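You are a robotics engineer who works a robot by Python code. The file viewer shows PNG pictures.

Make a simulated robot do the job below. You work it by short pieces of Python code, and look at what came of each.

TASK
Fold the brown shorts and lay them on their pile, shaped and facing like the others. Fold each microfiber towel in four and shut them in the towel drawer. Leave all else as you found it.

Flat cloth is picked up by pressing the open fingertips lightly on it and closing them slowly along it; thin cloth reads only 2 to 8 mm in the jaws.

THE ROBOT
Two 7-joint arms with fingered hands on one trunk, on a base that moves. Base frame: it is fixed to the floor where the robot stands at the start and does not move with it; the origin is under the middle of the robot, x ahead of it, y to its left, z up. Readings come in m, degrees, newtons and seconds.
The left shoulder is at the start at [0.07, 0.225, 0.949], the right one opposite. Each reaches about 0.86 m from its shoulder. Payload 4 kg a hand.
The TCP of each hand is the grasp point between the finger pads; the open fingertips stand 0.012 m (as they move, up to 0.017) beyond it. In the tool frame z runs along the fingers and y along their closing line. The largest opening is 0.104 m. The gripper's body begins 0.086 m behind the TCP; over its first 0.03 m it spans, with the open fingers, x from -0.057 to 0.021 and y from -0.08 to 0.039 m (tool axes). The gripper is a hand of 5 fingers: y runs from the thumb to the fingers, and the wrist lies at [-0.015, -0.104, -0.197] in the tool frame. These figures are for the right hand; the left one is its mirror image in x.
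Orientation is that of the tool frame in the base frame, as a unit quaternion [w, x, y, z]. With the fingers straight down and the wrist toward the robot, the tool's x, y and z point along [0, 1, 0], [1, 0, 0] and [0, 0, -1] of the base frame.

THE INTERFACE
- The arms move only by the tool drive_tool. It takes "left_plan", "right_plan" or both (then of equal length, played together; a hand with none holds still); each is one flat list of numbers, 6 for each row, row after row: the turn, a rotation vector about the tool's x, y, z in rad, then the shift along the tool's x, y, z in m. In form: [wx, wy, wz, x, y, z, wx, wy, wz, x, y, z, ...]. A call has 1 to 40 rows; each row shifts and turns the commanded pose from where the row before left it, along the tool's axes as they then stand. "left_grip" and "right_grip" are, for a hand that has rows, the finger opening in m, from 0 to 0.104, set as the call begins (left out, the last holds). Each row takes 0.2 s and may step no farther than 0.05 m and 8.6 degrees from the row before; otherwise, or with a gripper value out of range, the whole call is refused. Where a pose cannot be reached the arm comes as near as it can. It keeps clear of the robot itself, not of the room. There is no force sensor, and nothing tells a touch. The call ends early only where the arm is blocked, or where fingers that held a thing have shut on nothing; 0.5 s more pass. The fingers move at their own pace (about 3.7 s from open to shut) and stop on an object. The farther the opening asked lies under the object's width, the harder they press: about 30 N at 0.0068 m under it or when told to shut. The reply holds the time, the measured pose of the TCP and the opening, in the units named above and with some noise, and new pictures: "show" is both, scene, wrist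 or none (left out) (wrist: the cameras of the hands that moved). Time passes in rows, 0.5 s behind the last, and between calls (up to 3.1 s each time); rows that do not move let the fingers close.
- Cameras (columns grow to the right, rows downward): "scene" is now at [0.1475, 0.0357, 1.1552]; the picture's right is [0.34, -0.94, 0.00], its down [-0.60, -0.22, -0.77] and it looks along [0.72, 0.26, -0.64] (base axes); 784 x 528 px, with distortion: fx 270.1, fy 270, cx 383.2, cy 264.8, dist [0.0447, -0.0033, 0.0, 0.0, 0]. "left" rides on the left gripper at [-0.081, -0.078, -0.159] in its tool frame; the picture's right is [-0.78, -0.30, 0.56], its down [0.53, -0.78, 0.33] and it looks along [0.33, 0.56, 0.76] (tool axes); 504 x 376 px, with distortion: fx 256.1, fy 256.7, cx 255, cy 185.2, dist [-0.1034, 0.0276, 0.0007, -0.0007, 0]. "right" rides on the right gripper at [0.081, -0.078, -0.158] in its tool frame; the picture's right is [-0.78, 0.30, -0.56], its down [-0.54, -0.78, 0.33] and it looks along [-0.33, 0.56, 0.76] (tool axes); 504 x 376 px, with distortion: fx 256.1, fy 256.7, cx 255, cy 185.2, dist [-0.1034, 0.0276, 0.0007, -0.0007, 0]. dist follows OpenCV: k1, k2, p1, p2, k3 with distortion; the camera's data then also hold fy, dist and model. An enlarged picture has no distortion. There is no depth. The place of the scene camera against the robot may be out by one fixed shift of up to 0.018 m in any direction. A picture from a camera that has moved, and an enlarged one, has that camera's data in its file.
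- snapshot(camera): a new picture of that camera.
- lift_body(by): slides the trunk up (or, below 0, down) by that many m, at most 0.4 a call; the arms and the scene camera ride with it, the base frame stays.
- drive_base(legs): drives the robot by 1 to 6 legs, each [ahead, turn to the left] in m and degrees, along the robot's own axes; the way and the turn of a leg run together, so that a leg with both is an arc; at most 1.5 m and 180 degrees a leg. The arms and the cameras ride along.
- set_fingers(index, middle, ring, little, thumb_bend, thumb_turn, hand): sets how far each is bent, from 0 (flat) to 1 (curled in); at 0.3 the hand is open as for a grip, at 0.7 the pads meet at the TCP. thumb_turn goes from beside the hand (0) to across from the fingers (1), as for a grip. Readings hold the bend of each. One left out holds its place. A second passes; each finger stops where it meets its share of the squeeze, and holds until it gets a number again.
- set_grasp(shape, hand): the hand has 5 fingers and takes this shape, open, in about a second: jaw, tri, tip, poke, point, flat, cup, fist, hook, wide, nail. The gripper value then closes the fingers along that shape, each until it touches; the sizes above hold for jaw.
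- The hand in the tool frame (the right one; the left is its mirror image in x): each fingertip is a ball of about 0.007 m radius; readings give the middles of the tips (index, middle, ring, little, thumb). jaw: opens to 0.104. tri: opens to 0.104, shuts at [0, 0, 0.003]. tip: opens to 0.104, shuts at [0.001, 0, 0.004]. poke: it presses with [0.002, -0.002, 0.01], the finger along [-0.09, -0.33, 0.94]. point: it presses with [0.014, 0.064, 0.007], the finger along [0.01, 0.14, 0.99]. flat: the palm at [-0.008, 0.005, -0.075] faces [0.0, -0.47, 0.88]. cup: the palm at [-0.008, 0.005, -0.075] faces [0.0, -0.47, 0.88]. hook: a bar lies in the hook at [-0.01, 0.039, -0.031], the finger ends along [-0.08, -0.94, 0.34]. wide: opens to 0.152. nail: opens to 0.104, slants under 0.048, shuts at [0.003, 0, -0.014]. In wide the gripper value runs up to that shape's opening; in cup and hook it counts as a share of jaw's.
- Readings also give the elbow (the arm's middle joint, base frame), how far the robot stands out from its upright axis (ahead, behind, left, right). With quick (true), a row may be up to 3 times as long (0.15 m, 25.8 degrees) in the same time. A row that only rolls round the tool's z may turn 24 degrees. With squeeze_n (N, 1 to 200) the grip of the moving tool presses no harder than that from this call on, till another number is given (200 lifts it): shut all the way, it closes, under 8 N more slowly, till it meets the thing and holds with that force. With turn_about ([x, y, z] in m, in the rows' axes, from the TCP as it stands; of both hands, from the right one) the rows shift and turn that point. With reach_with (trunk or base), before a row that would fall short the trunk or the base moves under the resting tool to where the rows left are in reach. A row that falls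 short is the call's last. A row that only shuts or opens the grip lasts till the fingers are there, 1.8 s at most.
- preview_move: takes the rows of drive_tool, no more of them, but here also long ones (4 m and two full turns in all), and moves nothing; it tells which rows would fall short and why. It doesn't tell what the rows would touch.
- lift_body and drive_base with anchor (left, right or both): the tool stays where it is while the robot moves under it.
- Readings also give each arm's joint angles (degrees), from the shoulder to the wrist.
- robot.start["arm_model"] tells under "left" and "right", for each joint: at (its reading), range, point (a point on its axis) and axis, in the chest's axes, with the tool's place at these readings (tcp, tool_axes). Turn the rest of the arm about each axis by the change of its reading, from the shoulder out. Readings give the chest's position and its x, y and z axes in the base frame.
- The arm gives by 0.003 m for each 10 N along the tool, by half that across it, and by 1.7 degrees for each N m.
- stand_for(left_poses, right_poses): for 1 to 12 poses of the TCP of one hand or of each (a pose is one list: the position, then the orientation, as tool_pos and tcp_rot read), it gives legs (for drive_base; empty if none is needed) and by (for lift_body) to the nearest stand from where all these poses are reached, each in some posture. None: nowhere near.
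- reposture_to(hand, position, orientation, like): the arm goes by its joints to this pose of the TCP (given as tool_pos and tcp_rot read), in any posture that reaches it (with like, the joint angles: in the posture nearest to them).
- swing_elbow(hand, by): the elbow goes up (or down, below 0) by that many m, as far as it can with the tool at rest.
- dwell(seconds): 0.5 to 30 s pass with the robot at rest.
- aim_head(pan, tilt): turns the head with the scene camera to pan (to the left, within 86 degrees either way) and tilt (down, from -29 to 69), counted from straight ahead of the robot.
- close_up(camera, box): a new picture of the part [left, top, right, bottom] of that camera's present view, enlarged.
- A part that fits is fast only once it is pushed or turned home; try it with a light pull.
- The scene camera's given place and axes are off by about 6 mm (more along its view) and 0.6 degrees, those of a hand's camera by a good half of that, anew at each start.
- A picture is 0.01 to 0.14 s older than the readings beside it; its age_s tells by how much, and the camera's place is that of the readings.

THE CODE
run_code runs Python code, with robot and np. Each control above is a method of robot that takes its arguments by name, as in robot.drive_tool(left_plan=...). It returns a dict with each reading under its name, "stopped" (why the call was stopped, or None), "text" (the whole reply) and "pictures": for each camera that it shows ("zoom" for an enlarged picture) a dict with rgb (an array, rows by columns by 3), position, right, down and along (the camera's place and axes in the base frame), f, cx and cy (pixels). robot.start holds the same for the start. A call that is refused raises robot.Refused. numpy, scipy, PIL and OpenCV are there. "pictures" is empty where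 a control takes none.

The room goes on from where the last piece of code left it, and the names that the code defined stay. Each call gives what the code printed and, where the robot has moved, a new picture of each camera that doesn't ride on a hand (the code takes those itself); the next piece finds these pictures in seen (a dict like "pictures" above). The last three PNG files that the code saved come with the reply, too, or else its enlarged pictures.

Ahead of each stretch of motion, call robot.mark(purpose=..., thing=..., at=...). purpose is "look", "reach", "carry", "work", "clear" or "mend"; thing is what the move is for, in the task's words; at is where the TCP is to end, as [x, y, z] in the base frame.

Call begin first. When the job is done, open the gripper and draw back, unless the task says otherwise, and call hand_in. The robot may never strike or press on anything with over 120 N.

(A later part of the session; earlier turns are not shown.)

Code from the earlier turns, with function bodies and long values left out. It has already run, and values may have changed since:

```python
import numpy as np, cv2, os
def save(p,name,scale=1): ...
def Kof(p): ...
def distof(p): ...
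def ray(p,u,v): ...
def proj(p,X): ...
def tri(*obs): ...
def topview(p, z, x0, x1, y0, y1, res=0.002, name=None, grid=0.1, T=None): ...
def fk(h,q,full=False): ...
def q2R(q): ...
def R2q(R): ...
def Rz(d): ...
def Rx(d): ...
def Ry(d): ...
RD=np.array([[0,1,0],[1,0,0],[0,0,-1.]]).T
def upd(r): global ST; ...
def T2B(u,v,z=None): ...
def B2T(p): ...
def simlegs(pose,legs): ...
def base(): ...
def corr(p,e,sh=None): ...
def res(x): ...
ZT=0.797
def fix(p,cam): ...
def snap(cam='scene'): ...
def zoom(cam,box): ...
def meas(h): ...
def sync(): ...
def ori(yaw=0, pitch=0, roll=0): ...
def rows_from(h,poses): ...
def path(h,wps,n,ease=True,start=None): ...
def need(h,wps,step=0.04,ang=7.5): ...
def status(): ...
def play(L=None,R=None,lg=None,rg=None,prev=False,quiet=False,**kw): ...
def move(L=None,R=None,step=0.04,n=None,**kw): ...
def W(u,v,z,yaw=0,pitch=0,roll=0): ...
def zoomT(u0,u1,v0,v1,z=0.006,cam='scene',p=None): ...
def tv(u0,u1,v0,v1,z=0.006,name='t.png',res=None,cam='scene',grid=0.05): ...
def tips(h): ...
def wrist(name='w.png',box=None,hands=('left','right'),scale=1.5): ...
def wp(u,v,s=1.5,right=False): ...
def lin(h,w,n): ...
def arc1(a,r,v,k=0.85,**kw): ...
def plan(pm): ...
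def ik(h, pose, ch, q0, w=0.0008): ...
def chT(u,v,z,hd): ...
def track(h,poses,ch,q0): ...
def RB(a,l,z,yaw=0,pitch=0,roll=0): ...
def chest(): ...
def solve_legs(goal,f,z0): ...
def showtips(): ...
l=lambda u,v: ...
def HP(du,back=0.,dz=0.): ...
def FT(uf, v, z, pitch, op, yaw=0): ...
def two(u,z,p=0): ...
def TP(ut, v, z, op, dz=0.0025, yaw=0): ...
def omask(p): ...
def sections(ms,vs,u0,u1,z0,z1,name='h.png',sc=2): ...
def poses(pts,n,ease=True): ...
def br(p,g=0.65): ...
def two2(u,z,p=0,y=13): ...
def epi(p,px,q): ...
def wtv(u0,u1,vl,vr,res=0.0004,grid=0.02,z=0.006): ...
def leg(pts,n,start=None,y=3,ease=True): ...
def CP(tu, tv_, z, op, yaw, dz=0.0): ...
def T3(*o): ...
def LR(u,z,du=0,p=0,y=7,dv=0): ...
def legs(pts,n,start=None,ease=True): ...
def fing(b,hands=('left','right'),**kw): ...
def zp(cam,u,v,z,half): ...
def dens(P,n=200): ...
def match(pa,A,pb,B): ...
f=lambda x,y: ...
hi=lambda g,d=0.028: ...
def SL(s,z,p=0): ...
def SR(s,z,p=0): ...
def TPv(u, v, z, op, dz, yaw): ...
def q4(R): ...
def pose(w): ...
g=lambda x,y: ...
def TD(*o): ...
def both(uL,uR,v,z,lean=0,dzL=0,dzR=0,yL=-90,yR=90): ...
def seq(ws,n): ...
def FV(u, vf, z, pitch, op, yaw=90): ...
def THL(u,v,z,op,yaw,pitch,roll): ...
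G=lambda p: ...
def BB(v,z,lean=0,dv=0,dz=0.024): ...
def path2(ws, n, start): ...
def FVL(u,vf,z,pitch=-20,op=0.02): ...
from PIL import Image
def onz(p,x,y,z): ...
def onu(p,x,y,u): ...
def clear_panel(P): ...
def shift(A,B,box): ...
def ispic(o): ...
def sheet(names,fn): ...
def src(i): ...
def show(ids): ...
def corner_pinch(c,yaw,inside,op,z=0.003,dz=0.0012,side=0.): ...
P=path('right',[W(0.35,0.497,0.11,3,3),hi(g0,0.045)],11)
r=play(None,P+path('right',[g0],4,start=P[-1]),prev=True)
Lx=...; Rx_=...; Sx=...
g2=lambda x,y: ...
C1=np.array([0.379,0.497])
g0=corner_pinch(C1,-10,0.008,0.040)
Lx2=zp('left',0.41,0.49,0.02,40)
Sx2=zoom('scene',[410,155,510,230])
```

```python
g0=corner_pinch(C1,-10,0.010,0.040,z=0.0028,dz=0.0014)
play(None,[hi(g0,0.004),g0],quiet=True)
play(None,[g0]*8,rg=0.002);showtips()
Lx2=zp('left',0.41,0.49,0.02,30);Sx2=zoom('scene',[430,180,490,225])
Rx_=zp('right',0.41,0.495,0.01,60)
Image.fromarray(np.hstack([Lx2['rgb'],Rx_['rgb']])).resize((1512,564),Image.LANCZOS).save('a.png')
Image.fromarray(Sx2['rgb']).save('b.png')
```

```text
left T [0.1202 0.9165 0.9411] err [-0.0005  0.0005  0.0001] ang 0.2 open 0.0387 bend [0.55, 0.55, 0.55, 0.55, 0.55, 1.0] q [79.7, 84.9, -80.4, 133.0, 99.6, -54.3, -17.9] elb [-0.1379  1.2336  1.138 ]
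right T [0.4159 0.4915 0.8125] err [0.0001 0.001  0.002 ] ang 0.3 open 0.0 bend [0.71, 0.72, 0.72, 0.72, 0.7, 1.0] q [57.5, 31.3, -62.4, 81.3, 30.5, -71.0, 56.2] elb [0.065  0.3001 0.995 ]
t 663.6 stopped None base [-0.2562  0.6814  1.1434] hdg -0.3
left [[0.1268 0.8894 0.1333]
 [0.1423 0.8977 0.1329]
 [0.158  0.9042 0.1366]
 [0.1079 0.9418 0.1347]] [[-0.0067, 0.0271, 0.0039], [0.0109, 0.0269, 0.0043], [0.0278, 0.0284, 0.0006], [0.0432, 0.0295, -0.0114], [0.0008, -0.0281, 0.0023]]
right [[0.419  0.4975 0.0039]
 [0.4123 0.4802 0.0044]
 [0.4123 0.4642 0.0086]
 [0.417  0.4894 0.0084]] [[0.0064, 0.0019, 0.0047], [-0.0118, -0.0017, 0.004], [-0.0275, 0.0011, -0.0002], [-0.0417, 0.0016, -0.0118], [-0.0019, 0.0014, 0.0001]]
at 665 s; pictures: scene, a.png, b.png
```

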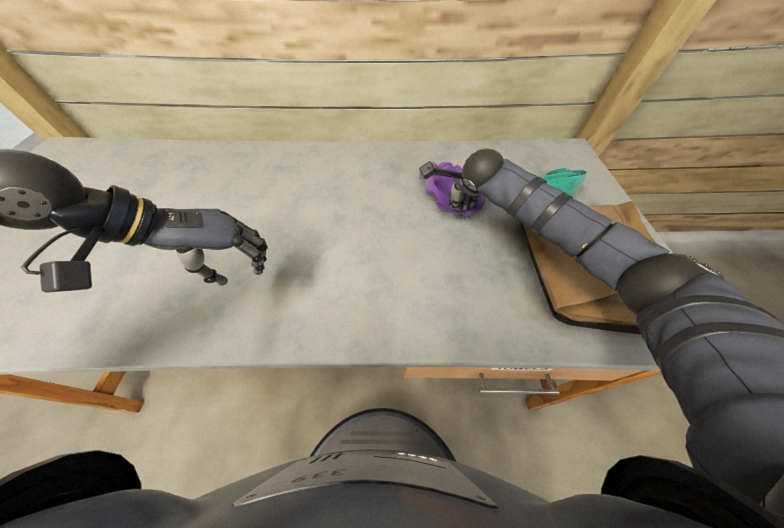

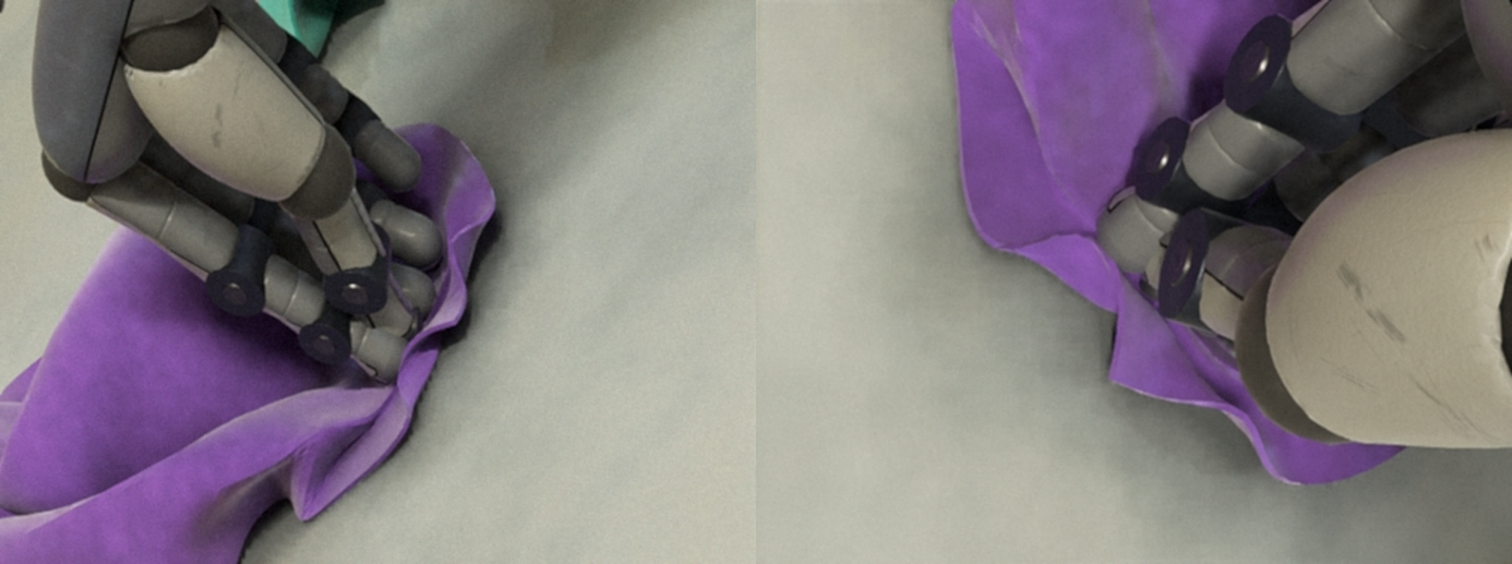

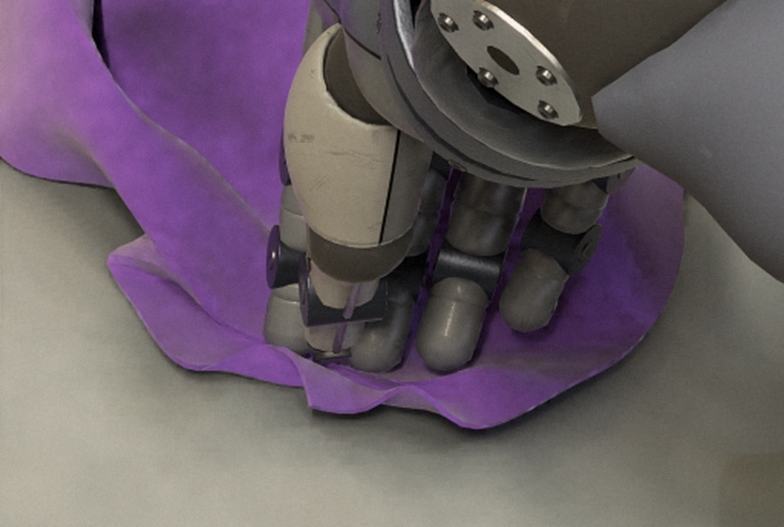

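```python
robot.mark(purpose='mend',thing='purple microfiber towel',at=[float(x) for x in T2B(0.405,0.493,ZT+0.013)])
play(None,lin('right',hi(g0,0.024),2),quiet=True)
play(None,path('right',[W(0.402,0.494,0.048,-10,2)],5),rg=0.044);showtips()
def views(u,v,z=0.01,hl=30,hr=60,sb=None,hand='right'):
    other='left' if hand=='right' else 'right'
    out={}
    for h,hh in ((other,hl),(hand,hr)):
        try: out[h]=zp(h,u,v,z,hh)
        except Exception as e: out[h]=snap(h)
    Image.fromarray(np.hstack([out['left']['rgb'],out['right']['rgb']])).resize((1512,564),Image.LANCZOS).save('a.png')
    p=snap('scene');x,y=proj(p,T2B(u,v,ZT+z))[0];s=sb or 24
    out['scene']=zoom('scene',[max(0,x-s*1.49),max(0,y-s),min(783,x+s*1.49),min(527,y+s)]);Image.fromarray(out['scene']['rgb']).save('b.png')
    return out
def PX(V,c,x,y):
    if c=='S': return (V['scene'],x,y)
    if c=='L': return (V['left'],(x+.5)/1.5-.5,(y+.5)/1.5-.5)
    return (V['right'],(x-756+.5)/1.5-.5,(y+.5)/1.5-.5)
V=views(0.41,0.495,hr=70)
```

```text
left T [0.1205 0.9163 0.9411] err [-0.0003  0.0002  0.0001] ang 0.2 open 0.0387 bend [0.55, 0.55, 0.55, 0.55, 0.55, 1.0] q [79.8, 84.9, -80.3, 133.0, 99.7, -54.4, -17.9] elb [-0.1369  1.2334  1.137 ]
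right T [0.4019 0.4946 0.8457] err [-0.0001  0.0006  0.0007] ang 0.2 open 0.0431 bend [0.52, 0.53, 0.53, 0.53, 0.54, 1.0] q [59.5, 33.7, -62.3, 87.9, 32.0, -76.0, 58.1] elb [0.0643 0.2881 1.006 ]
t 668.0 stopped None base [-0.2558  0.6813  1.1427] hdg -0.3
left [[0.1271 0.8891 0.1333]
 [0.1426 0.8975 0.1329]
 [0.1583 0.904  0.1366]
 [0.1082 0.9416 0.1347]] [[-0.0067, 0.0271, 0.0039], [0.0109, 0.0269, 0.0043], [0.0278, 0.0284, 0.0006], [0.0432, 0.0295, -0.0114], [0.0008, -0.0281, 0.0023]]
right [[0.4313 0.4971 0.0391]
 [0.4294 0.4785 0.0382]
 [0.4251 0.4637 0.0422]
 [0.3725 0.5002 0.0379]] [[0.0075, 0.0284, 0.0035], [-0.0112, 0.0297, 0.0044], [-0.0265, 0.0282, 0.0004], [-0.0427, 0.0311, -0.0119], [0.0004, -0.03, 0.0028]]
at 668 s; pictures: scene, a.png, b.png
```

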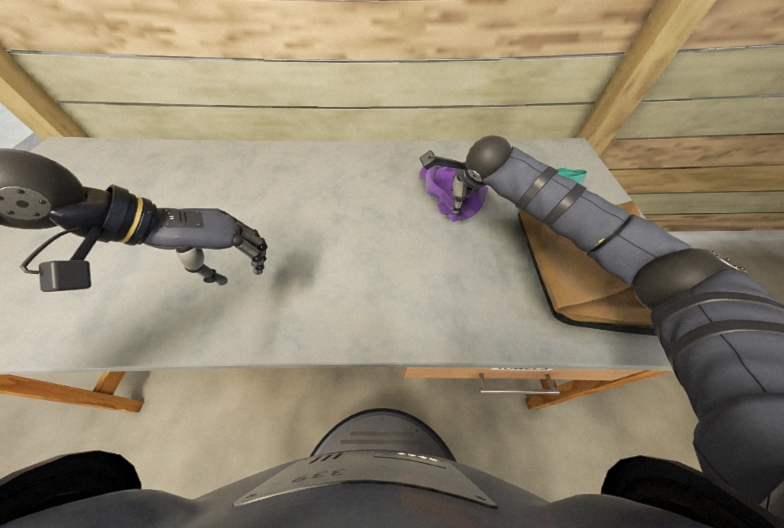

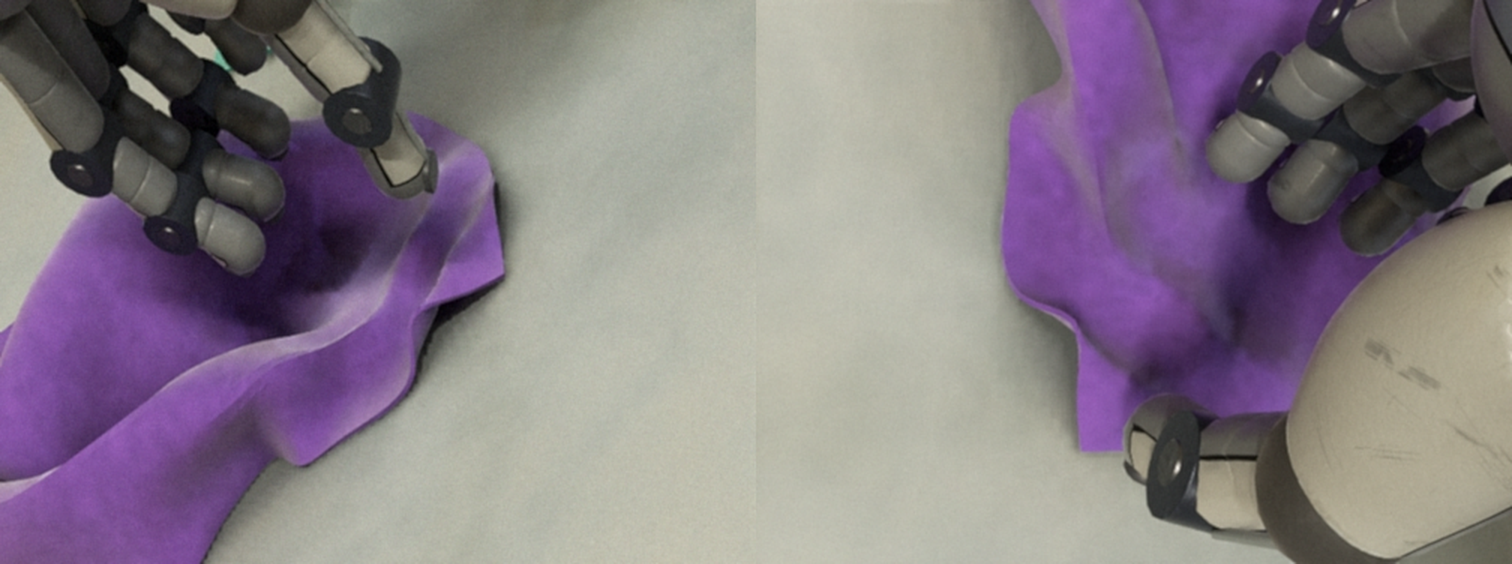

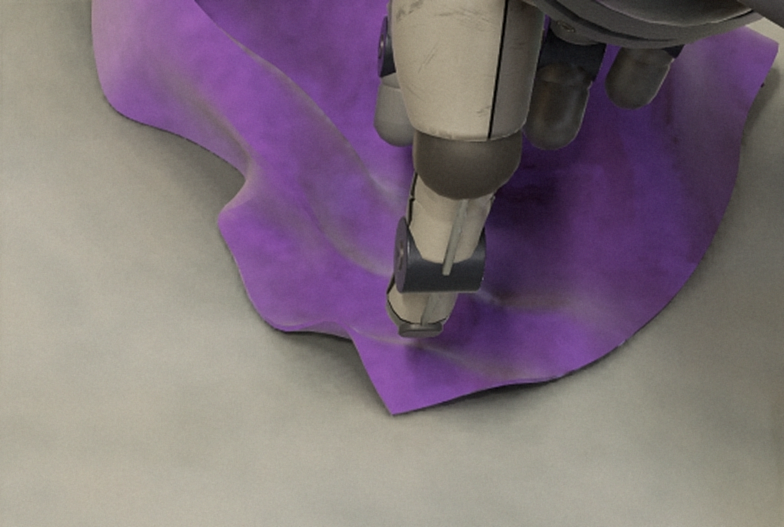

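```python
print('C1',T3(PX(V,'L',503,274),PX(V,'R',1080,451)),T3(PX(V,'L',503,274),PX(V,'R',1080,451),PX(V,'S',393,414)))
def mt(V,c1,A_,c2,B_):
    a=[PX(V,c1,*q)[1:] for q in A_];b=[PX(V,c2,*q)[1:] for q in B_]
    print(match(PX(V,c1,0,0)[0],a,PX(V,c2,0,0)[0],b))
mt(V,'R',[(1110,210),(1150,275),(1200,305),(1225,335)],'L',[(170,385),(250,345),(320,335),(370,300),(400,240),(430,200)])
mt(V,'R',[(1003,250),(1020,295),(1078,325),(1080,400)],'L',[(305,465),(405,395),(420,345),(438,305),(503,274)])
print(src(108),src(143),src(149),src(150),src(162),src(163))
```

```text
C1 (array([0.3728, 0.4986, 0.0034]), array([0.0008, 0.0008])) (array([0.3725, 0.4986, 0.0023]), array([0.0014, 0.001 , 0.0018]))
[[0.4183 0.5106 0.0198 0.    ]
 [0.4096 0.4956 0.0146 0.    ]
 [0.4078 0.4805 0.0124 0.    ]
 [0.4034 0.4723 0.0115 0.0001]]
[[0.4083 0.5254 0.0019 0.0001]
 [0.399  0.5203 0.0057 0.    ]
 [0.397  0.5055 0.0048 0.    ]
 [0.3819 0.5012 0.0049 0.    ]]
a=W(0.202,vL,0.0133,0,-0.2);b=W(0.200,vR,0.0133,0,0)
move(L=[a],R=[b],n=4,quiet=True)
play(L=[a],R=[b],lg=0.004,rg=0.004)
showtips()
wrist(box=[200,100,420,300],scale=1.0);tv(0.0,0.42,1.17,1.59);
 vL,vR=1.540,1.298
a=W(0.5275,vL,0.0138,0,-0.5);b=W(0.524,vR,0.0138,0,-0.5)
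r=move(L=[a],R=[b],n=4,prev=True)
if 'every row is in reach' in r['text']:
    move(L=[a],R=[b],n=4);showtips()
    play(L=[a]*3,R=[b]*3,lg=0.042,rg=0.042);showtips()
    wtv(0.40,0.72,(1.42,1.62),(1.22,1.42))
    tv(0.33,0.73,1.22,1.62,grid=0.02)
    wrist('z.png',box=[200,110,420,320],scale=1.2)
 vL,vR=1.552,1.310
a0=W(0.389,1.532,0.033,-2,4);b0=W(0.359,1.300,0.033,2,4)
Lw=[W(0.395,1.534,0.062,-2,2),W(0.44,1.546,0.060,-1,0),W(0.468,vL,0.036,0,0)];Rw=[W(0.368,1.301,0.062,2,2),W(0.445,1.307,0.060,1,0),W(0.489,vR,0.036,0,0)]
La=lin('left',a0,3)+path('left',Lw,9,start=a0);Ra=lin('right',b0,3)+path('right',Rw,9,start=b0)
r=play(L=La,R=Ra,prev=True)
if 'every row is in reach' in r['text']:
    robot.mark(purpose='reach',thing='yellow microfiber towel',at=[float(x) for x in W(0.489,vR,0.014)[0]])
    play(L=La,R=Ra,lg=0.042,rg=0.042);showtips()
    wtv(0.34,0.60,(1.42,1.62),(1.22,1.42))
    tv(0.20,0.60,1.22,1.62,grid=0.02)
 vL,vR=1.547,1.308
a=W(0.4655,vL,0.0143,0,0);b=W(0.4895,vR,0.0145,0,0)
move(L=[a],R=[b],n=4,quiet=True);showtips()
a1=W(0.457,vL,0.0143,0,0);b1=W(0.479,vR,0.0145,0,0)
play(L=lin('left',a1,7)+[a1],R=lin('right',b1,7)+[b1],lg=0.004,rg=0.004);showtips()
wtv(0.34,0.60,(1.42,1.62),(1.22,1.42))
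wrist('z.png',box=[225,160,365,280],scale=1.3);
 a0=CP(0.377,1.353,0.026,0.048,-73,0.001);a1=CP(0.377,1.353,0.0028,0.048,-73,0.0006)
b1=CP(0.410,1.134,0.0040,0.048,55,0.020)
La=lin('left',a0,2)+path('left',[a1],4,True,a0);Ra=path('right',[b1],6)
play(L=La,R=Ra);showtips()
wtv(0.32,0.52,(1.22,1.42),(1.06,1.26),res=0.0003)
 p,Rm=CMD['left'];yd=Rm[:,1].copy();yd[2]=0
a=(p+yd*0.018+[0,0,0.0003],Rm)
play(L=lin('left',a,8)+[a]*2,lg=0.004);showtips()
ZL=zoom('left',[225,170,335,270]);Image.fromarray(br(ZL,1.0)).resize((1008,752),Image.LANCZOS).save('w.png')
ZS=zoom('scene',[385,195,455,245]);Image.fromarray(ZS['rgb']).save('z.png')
at 668 s; pictures: none, as the robot has not moved
```

```python
C1=np.array([0.3728,0.4986])
g0=corner_pinch(C1,-8,0.009,0.044,z=0.0012,dz=0.0016,side=-0.001)
play(None,path('right',[hi(g0,0.012),g0],5),quiet=True);showtips()
play(None,[g0]*4,rg=0.018);showtips()
V=views(0.405,0.495,hr=60,hl=26,sb=20)
```

```text
left [[0.1261 0.8895 0.1337]
 [0.1416 0.8978 0.1333]
 [0.1573 0.9043 0.137 ]
 [0.1072 0.9419 0.1351]] [[-0.0067, 0.0271, 0.0039], [0.0109, 0.0269, 0.0043], [0.0278, 0.0284, 0.0006], [0.0432, 0.0295, -0.0114], [0.0008, -0.0281, 0.0023]]
right [[0.4401 0.496  0.0072]
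 [0.4387 0.4773 0.0063]
 [0.435  0.4624 0.0102]
 [0.3813 0.4973 0.0061]] [[0.0075, 0.0284, 0.0035], [-0.0112, 0.0297, 0.0044], [-0.0265, 0.0282, 0.0004], [-0.0427, 0.0311, -0.0119], [0.0004, -0.03, 0.0028]]
left T [0.1201 0.9164 0.9412] err [-0.0007  0.0004  0.0002] ang 0.2 open 0.0387 bend [0.55, 0.55, 0.55, 0.55, 0.55, 1.0] q [79.7, 84.9, -80.3, 133.0, 99.7, -54.4, -17.9] elb [-0.1369  1.2334  1.137 ]
right T [0.4114 0.4925 0.8118] err [0.0007 0.0002 0.0028] ang 0.4 open 0.0096 bend [0.7, 0.68, 0.7, 0.71, 0.66, 1.0] q [57.2, 32.5, -63.0, 83.0, 30.6, -70.0, 55.9] elb [0.0612 0.2946 0.994 ]
t 671.3 stopped None base [-0.2562  0.6813  1.1427] hdg -0.3
left [[0.1267 0.8893 0.1334]
 [0.1422 0.8976 0.133 ]
 [0.1579 0.9041 0.1367]
 [0.1078 0.9417 0.1348]] [[-0.0067, 0.0271, 0.0039], [0.0109, 0.0269, 0.0043], [0.0278, 0.0284, 0.0006], [0.0432, 0.0295, -0.0114], [0.0008, -0.0281, 0.0023]]
right [[0.4202 0.4974 0.005 ]
 [0.4196 0.4795 0.0052]
 [0.413  0.4656 0.0066]
 [0.4027 0.4951 0.0063]] [[0.0061, 0.0079, 0.0031], [-0.0117, 0.0099, 0.0029], [-0.0264, 0.0054, 0.0013], [-0.0432, 0.0064, -0.0122], [0.0014, -0.009, 0.0012]]
at 672 s; pictures: scene, a.png, b.png
```

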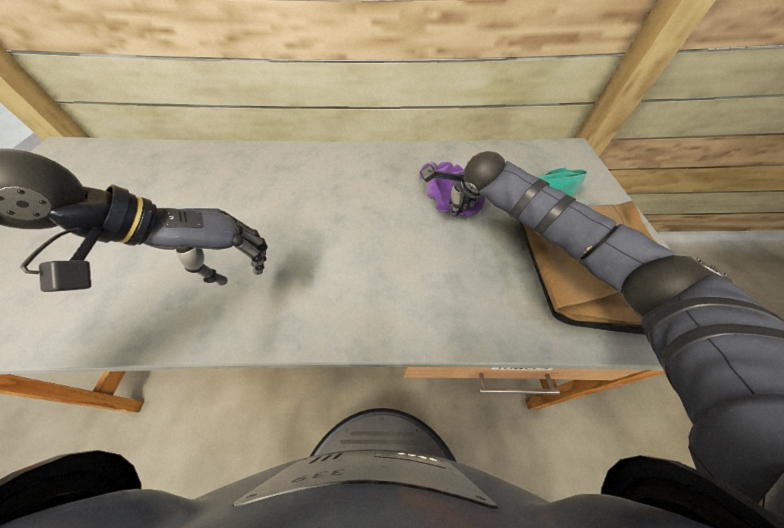

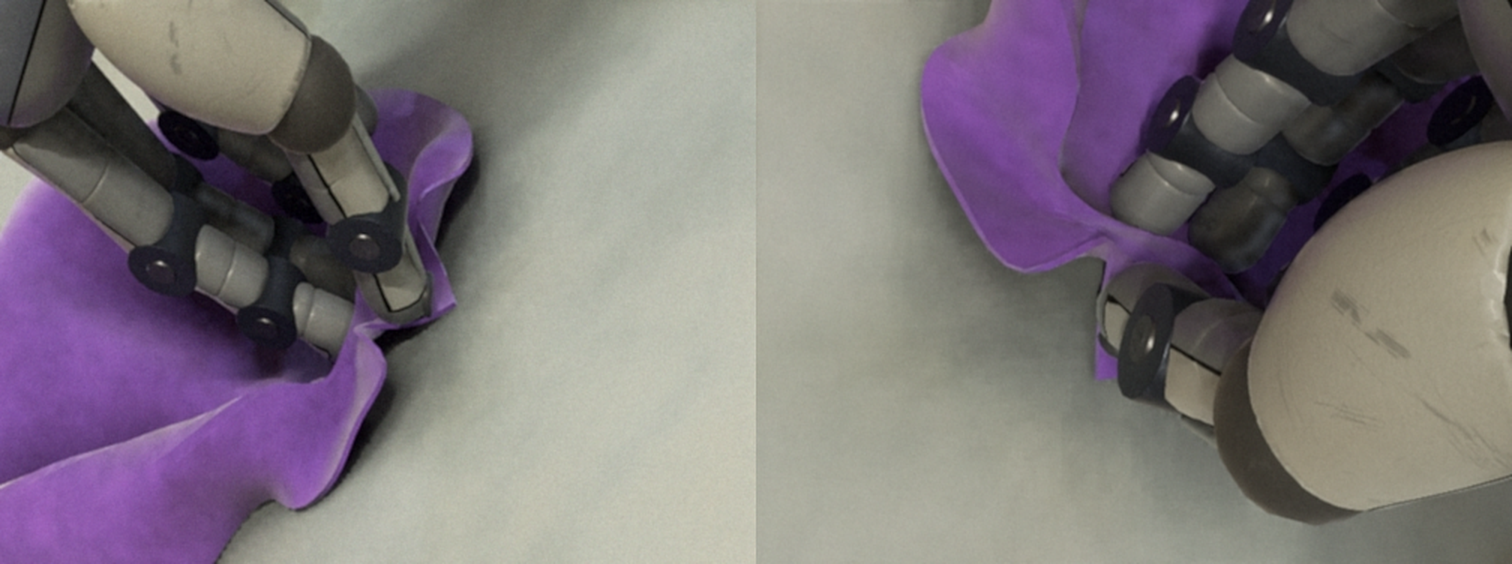

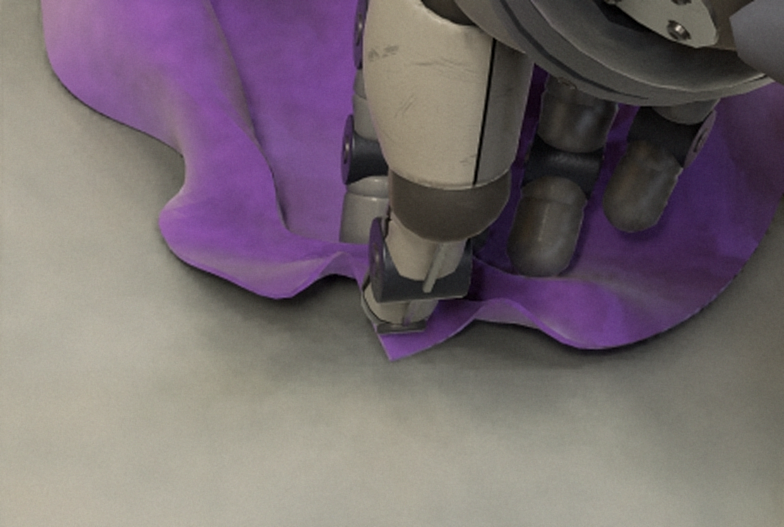

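```python
g1=hi(g0,0.0025)
play(None,[hi(g0,0.0015)]+[g1]*3,rg=0.003);showtips()
V=views(0.405,0.495,hr=60,hl=26,sb=20)
```

```text
left T [0.1203 0.9163 0.9412] err [-0.0005  0.0003  0.0002] ang 0.2 open 0.0387 bend [0.55, 0.55, 0.55, 0.55, 0.55, 1.0] q [79.8, 84.9, -80.3, 133.0, 99.7, -54.4, -17.9] elb [-0.1369  1.2334  1.137 ]
right T [0.4107 0.4925 0.8128] err [0.     0.0002 0.0013] ang 0.3 open 0.0025 bend [0.7, 0.7, 0.71, 0.71, 0.68, 1.0] q [57.2, 32.5, -62.9, 83.2, 30.8, -70.3, 55.9] elb [0.0611 0.2936 0.995 ]
t 673.0 stopped None base [-0.2561  0.6812  1.1427] hdg -0.3
left [[0.1269 0.8892 0.1334]
 [0.1424 0.8975 0.133 ]
 [0.1581 0.904  0.1367]
 [0.108  0.9416 0.1348]] [[-0.0067, 0.0271, 0.0039], [0.0109, 0.0269, 0.0043], [0.0278, 0.0284, 0.0006], [0.0432, 0.0295, -0.0114], [0.0008, -0.0281, 0.0023]]
right [[0.4184 0.4971 0.0053]
 [0.4165 0.4805 0.0052]
 [0.4093 0.4647 0.0093]
 [0.4027 0.4942 0.006 ]] [[0.0057, 0.0068, 0.0037], [-0.011, 0.0073, 0.0038], [-0.0277, 0.0026, -0.0005], [-0.0434, 0.0037, -0.012], [0.0006, -0.0082, 0.0025]]
at 673 s; pictures: scene, a.png, b.png
```

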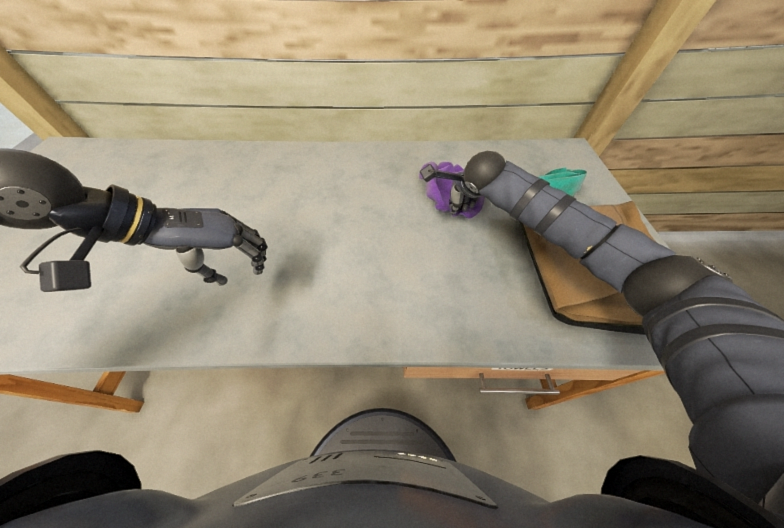

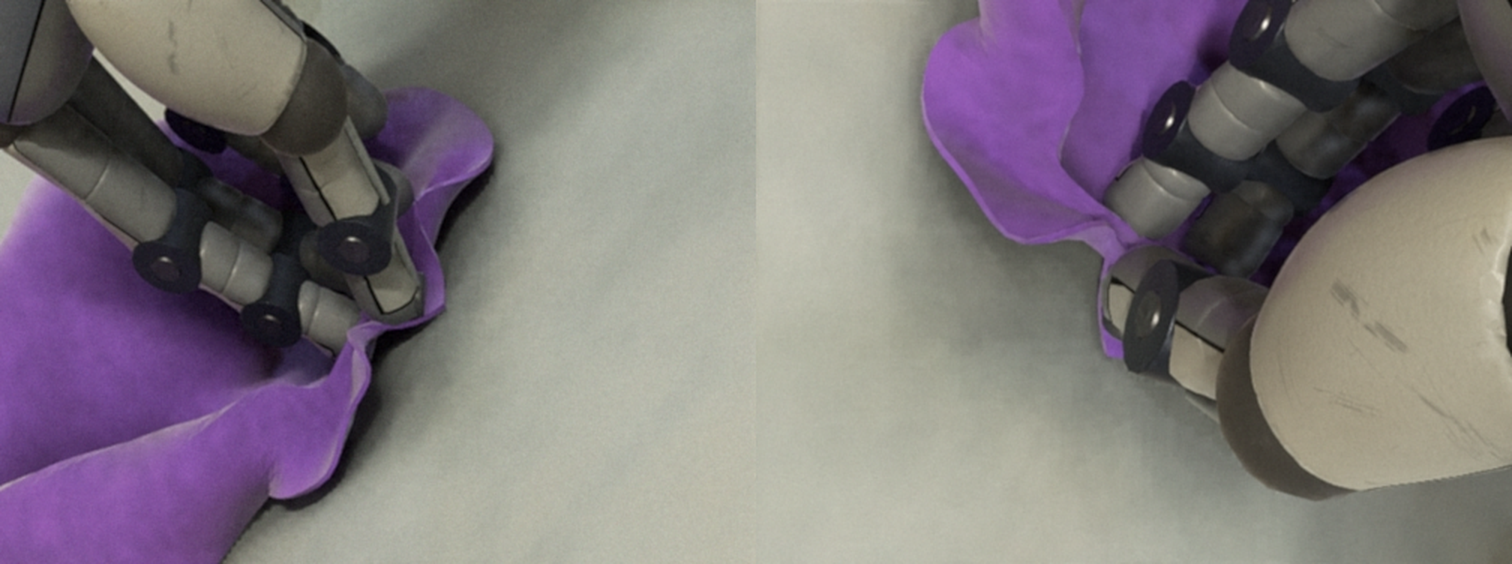

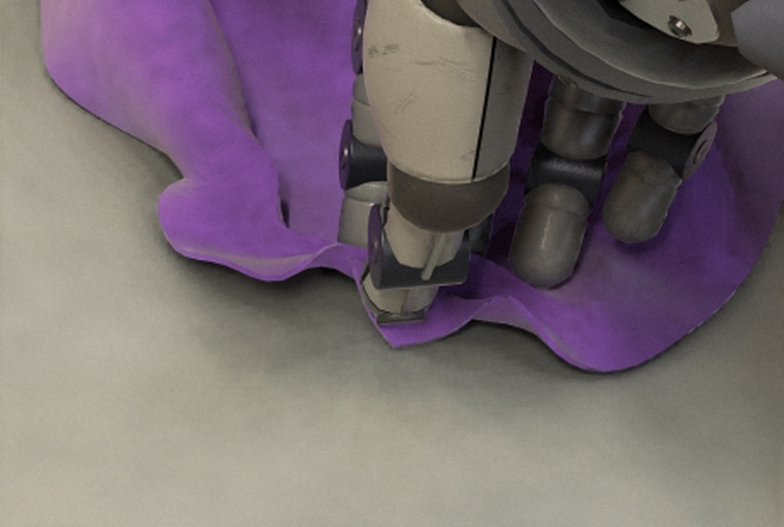

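```python
robot.mark(purpose='work',thing='purple microfiber towel',at=[float(x) for x in T2B(0.33,0.62,ZT+0.42)])
play(None,path('right',[W(0.412,0.494,0.05,-8,1),W(0.41,0.51,0.13,-5,2)],9));showtips()
V=views(0.42,0.50,z=0.08,hr=100,hl=55,sb=45)
```

```text
left T [0.1205 0.9164 0.941 ] err [-0.0003  0.0003  0.    ] ang 0.2 open 0.0387 bend [0.55, 0.55, 0.55, 0.55, 0.55, 1.0] q [79.7, 84.9, -80.4, 133.0, 99.6, -54.3, -17.9] elb [-0.1369  1.2334  1.138 ]
right T [0.4102 0.5104 0.9279] err [0.0002 0.0004 0.0009] ang 0.3 open 0.0 bend [0.7, 0.7, 0.72, 0.72, 0.7, 1.0] q [67.2, 32.2, -59.3, 88.3, 39.2, -81.8, 50.5] elb [0.0845 0.2953 1.041 ]
t 675.3 stopped None base [-0.2557  0.6812  1.1434] hdg -0.3
left [[0.1271 0.8892 0.1332]
 [0.1426 0.8976 0.1328]
 [0.1583 0.9041 0.1365]
 [0.1082 0.9417 0.1346]] [[-0.0067, 0.0271, 0.0039], [0.0109, 0.0269, 0.0043], [0.0278, 0.0284, 0.0006], [0.0432, 0.0295, -0.0114], [0.0008, -0.0281, 0.0023]]
right [[0.4155 0.5164 0.1196]
 [0.4139 0.4987 0.1195]
 [0.4079 0.4825 0.1242]
 [0.4007 0.511  0.121 ]] [[0.0064, 0.0047, 0.0044], [-0.0114, 0.0046, 0.0046], [-0.028, 0.0001, -0.0003], [-0.043, 0.0019, -0.0121], [-0.0002, -0.0096, 0.0026]]
at 676 s; pictures: scene, a.png, b.png
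```

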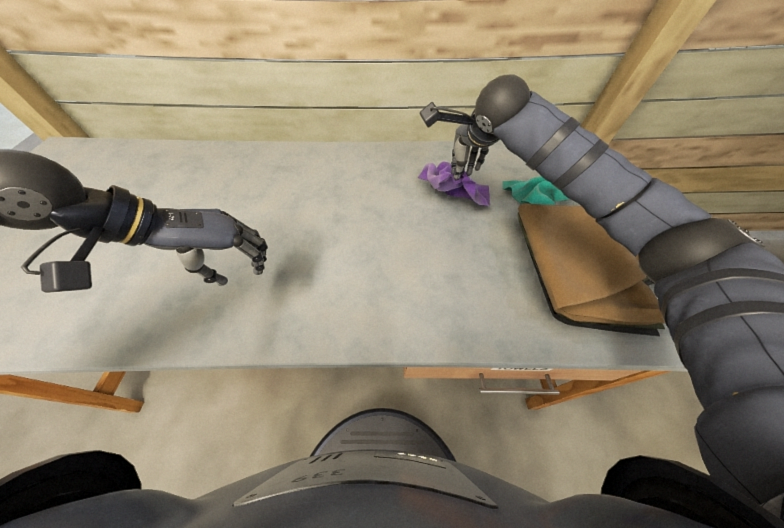

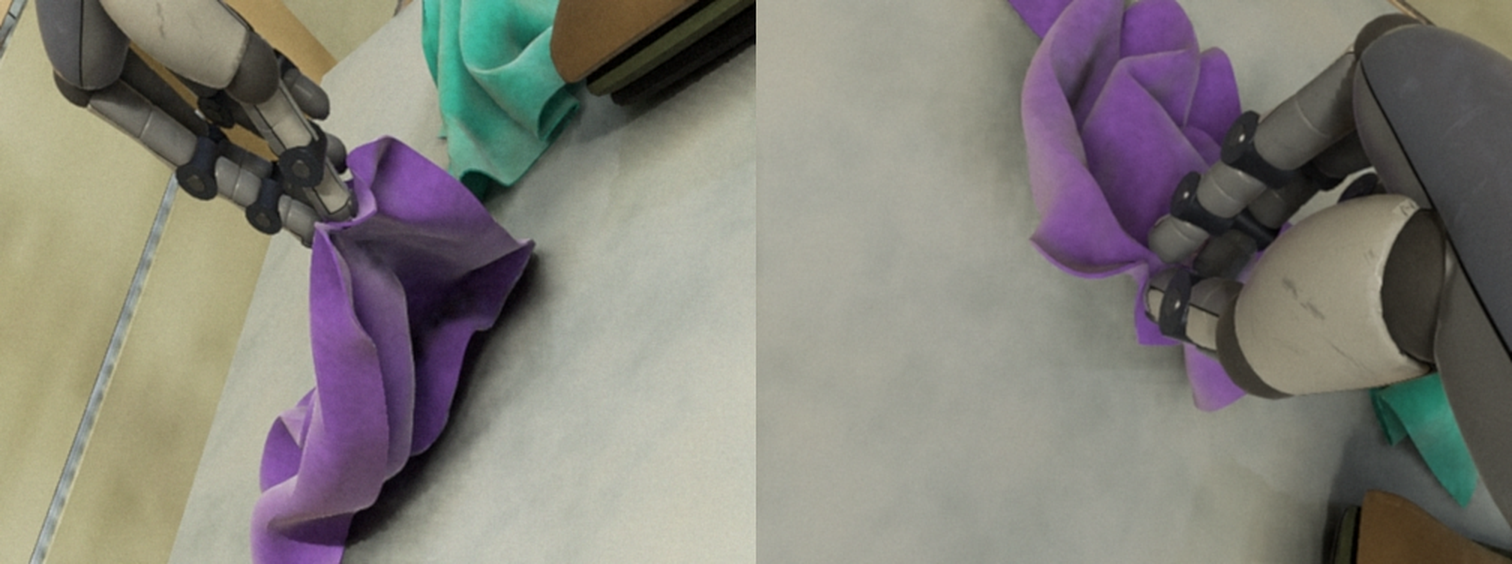

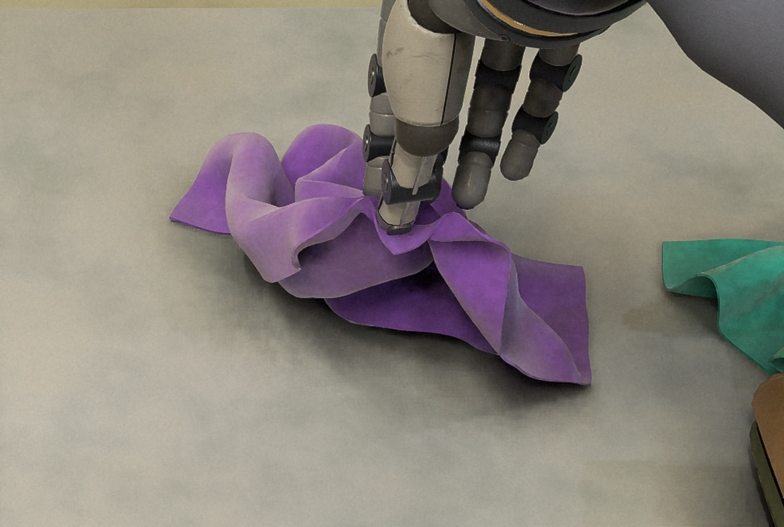

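```python
P=path('right',[W(0.40,0.56,0.26,0,8),W(0.37,0.62,0.37,5,14)],16)
r=play(None,P,prev=True)
if 'every row is in reach' in r['text']:
    play(None,P);showtips()
    V=views(0.39,0.62,z=0.18,hr=150,hl=130,sb=85)
```

```text
every row is in reach
right fingertips at the last pose, as now bent (base frame): [[0.941, 0.628, 1.165], [0.944, 0.612, 1.165], [0.943, 0.594, 1.168], [0.945, 0.579, 1.18], [0.928, 0.619, 1.162]]
left T [0.1204 0.9165 0.941 ] err [-0.0003  0.0005  0.    ] ang 0.2 open 0.0387 bend [0.55, 0.55, 0.55, 0.55, 0.55, 1.0] q [79.5, 84.9, -80.6, 133.0, 99.3, -54.1, -18.0] elb [-0.1369  1.2334  1.139 ]
right T [0.3687 0.621  1.1674] err [-0.0013  0.001   0.0004] ang 0.4 open 0.0 bend [0.7, 0.7, 0.72, 0.72, 0.7, 1.0] q [89.5, 20.1, -54.3, 92.9, 44.9, -97.7, 49.4] elb [0.13   0.3584 1.154 ]
t 679.2 stopped None base [-0.2559  0.6815  1.1451] hdg -0.3
left [[0.127  0.8894 0.1332]
 [0.1425 0.8977 0.1328]
 [0.1582 0.9042 0.1365]
 [0.1081 0.9418 0.1346]] [[-0.0067, 0.0271, 0.0039], [0.0109, 0.0269, 0.0043], [0.0278, 0.0284, 0.0006], [0.0432, 0.0295, -0.0114], [0.0008, -0.0281, 0.0023]]
right [[0.3739 0.6276 0.3609]
 [0.3745 0.611  0.3606]
 [0.3712 0.5931 0.3639]
 [0.36   0.62   0.3586]] [[0.0062, 0.005, 0.0038], [-0.0104, 0.0041, 0.0039], [-0.028, 0.0001, -0.0003], [-0.043, 0.0019, -0.0121], [-0.0002, -0.0096, 0.0026]]
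at 682 s; pictures: scene, a.png, b.png
```

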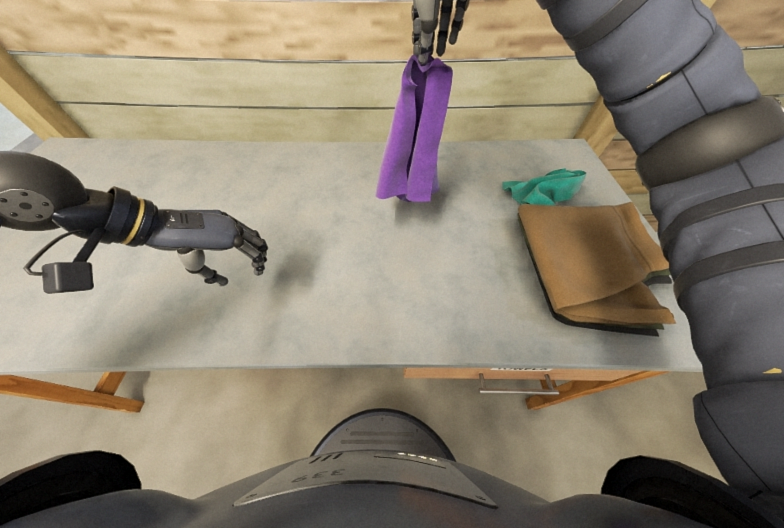

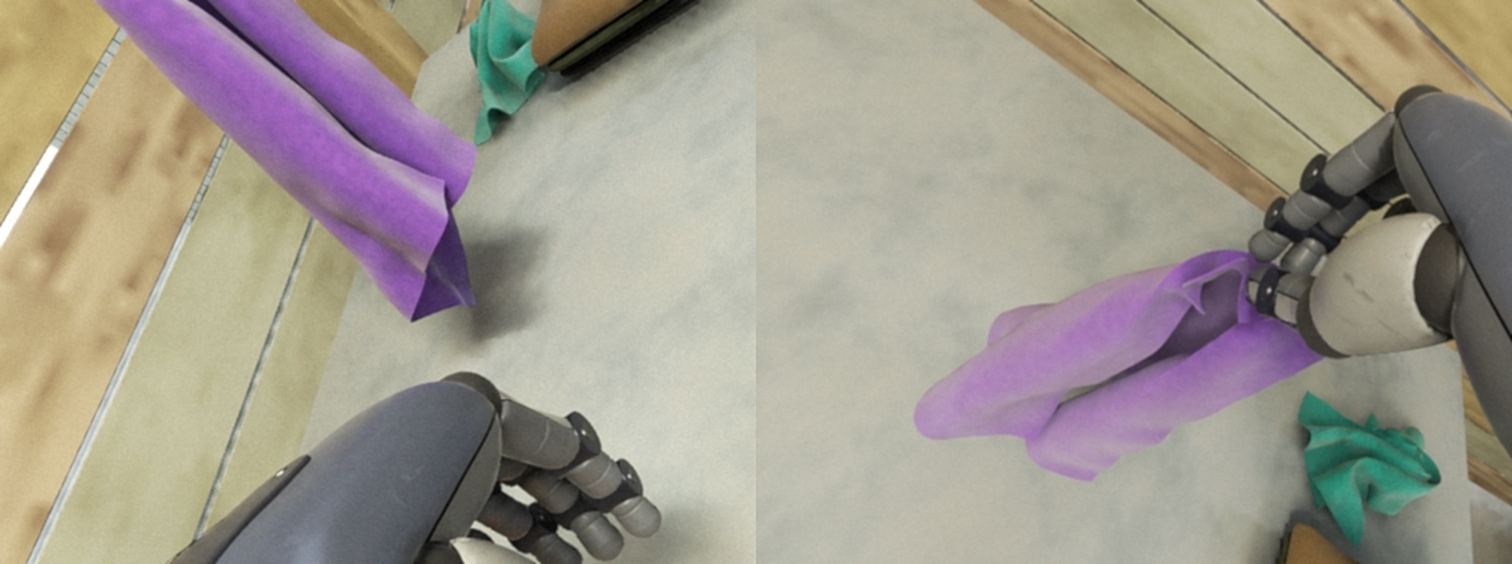

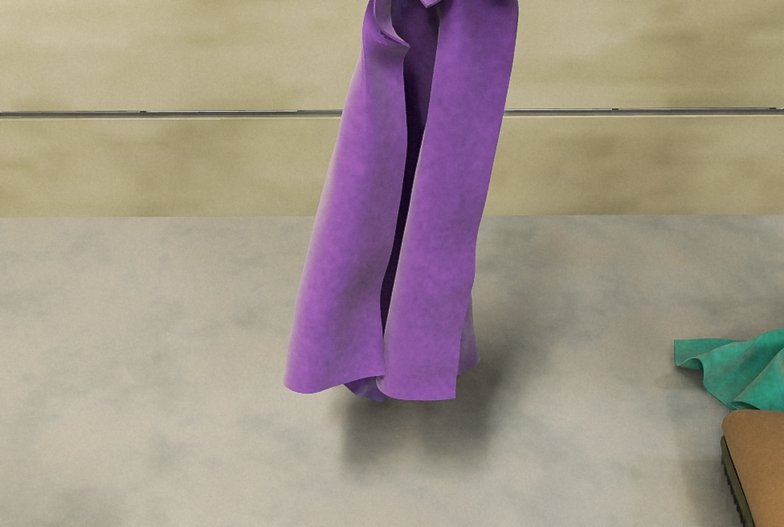

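```python
V=views(0.35,0.64,z=0.10,hr=70,hl=50,sb=32)
S2=zoom('scene',[385,40,475,100]);Image.fromarray(S2['rgb']).save('c.png')
```

```text
at 683 s; pictures: a.png, b.png, c.png
```

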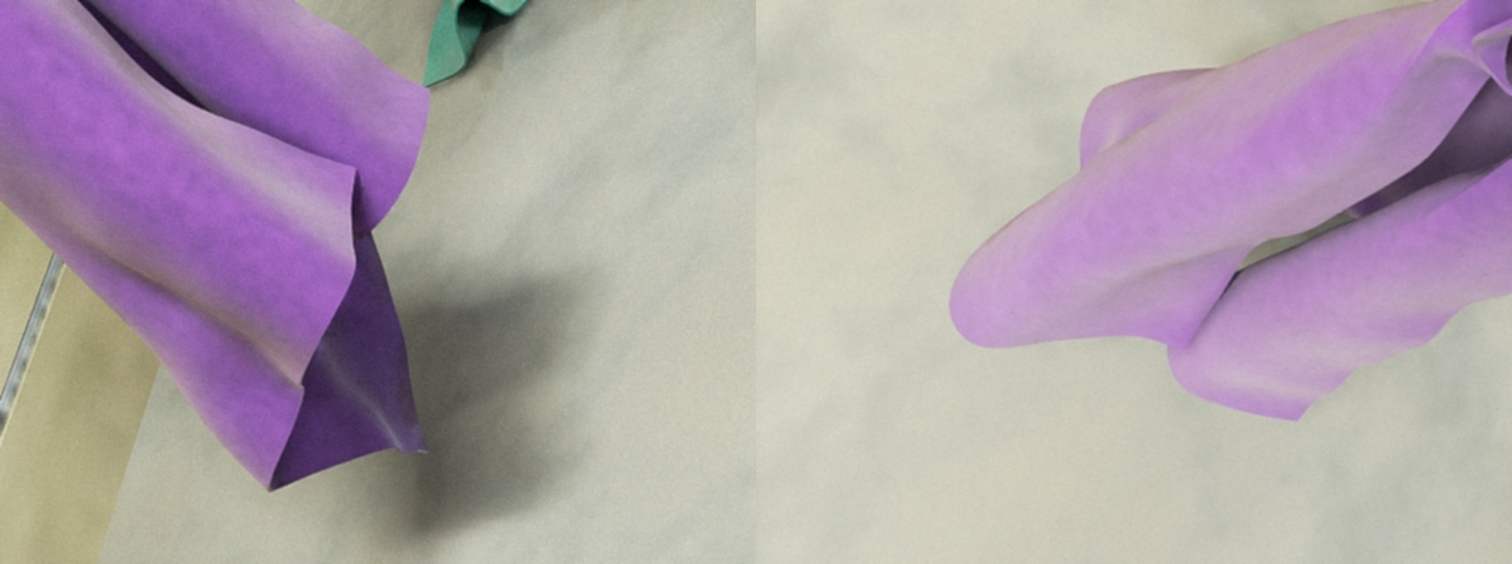

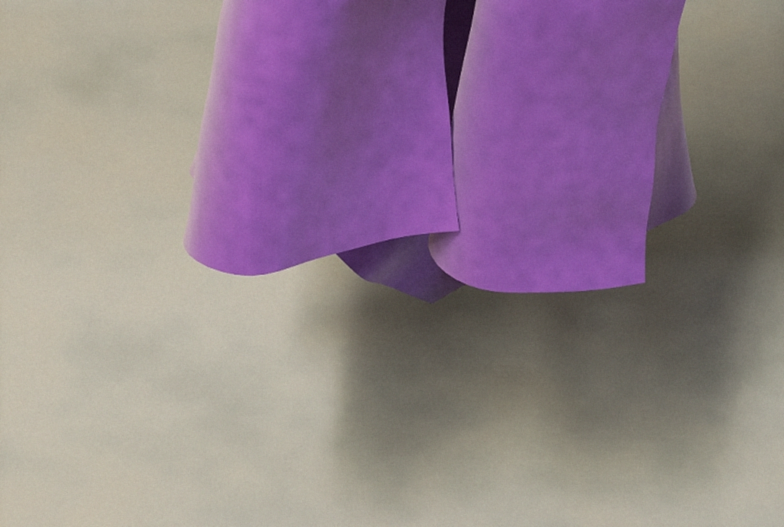

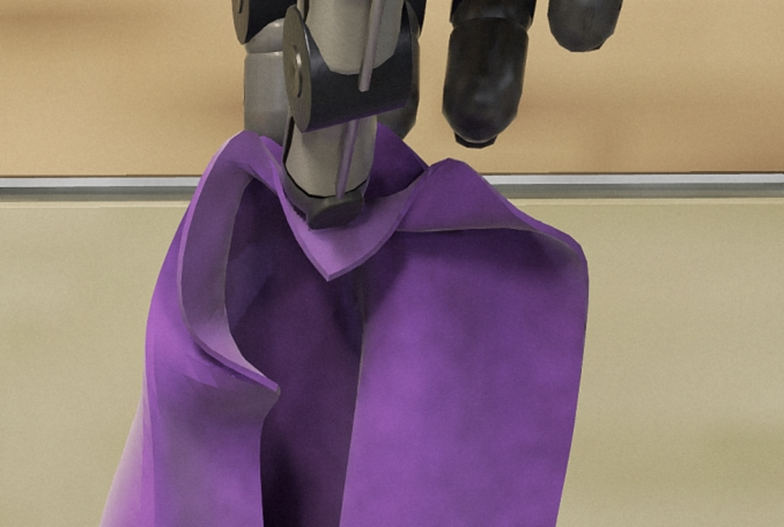

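```python
print('C2',T3(PX(V,'S',459,231),PX(V,'L',356,167),PX(V,'R',1192,346)))
print('C4',T3(PX(V,'S',645,283),PX(V,'L',431,88),PX(V,'R',1298,420)))
print('C3',T3(PX(V,'S',432,302),PX(V,'L',427,452)))
print('left flap bottom');mt(V,'S',[(420,234),(370,243),(320,258),(250,275),(200,265),(185,245)],'L',[(356,167),(351,215),(355,265),(335,315),(303,380)])
print('right flap bottom');mt(V,'S',[(600,288),(530,292),(470,285),(432,255)],'R',[(1298,420),(1250,412),(1200,398),(1172,370),(1168,348)])
print('left flap edge');mt(V,'S',[(455,180),(448,100),(444,20)],'L',[(356,167),(290,142),(210,110),(140,55),(80,0)])
print('right flap edge');mt(V,'S',[(648,230),(655,150),(670,70),(685,5)],'L',[(431,88),(385,62),(340,30),(310,2)])
print(onz(V['left'],*PX(V,'L',430,455)[1:],ZT))
```

```text
C2 (array([0.3298, 0.6245, 0.1339]), array([0.003 , 0.0017, 0.0019]))
C4 (array([0.3277, 0.575 , 0.1177]), array([0.0022, 0.0014, 0.0011]))
C3 (array([0.4266, 0.623 , 0.0208]), array([0.0017, 0.0017]))
left flap bottom
[[0.3171 0.6375 0.1415 0.0008]
 [0.3047 0.6506 0.1486 0.0003]
 [0.2921 0.6633 0.155  0.0005]
 [0.2759 0.68   0.1637 0.0003]
 [0.301  0.6927 0.1443 0.    ]
 [0.3149 0.6969 0.1386 0.    ]]
right flap bottom
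[[0.3255 0.5878 0.1152 0.    ]
 [0.3226 0.6066 0.1163 0.    ]
 [0.3274 0.622  0.1144 0.    ]
 [0.3292 0.6302 0.1237 0.0025]]
left flap edge
[[0.3323 0.628  0.1452 0.0001]
 [0.3404 0.6307 0.1634 0.    ]
 [0.3453 0.6328 0.1833 0.    ]]
right flap edge
[[0.3314 0.5766 0.1297 0.    ]
 [0.3363 0.5774 0.1515 0.    ]
 [0.3447 0.5734 0.1627 0.0055]
 [0.3548 0.568  0.1658 0.0127]]
[0.4575 0.6004 0.797 ]
at 683 s; pictures: none, as the robot has not moved
```

```python
print('S-R');mt(V,'R',[(1130,336),(1050,344),(990,347),(962,336),(949,305)],'S',[(459,231),(420,234),(370,243),(320,258),(280,271),(250,275),(220,272),(200,265),(187,253),(185,243)])
print('L-R');mt(V,'R',[(1130,336),(1050,344),(990,347),(962,336),(949,305)],'L',[(356,167),(351,215),(355,265),(335,315),(303,380)])
print('rear loop',T3(PX(V,'L',270,490),PX(V,'R',1090,105)))
for h in ('left','right','scene'): print(h,B2T(np.array(V[h]['position'])))
Lf=snap('left');Image.fromarray(Lf['rgb']).resize((1008,752)).save('c.png')
print(RD)
```

```text
S-R
[[0.3264 0.6415 0.1313 0.    ]
 [0.3154 0.6613 0.1345 0.    ]
 [0.3088 0.6754 0.1351 0.0001]
 [0.3084 0.6836 0.1349 0.    ]
 [0.3142 0.6919 0.132  0.0001]]
L-R
[[0.3254 0.6421 0.1362 0.0001]
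 [0.3145 0.6617 0.1396 0.    ]
 [0.3079 0.6756 0.1404 0.    ]
 [0.3075 0.6837 0.1405 0.0001]
 [0.3131 0.692  0.1387 0.    ]]
rear loop (array([0.3947, 0.6988, 0.0987]), array([0.0033, 0.0033]))
left [0.0118 0.9495 1.0992]
right [0.2494 0.6926 1.3036]
scene [-0.129   0.6747  1.3189]
[[ 0.  1.  0.]
 [ 1.  0.  0.]
 [ 0.  0. -1.]]
at 683 s; pictures: c.png
```

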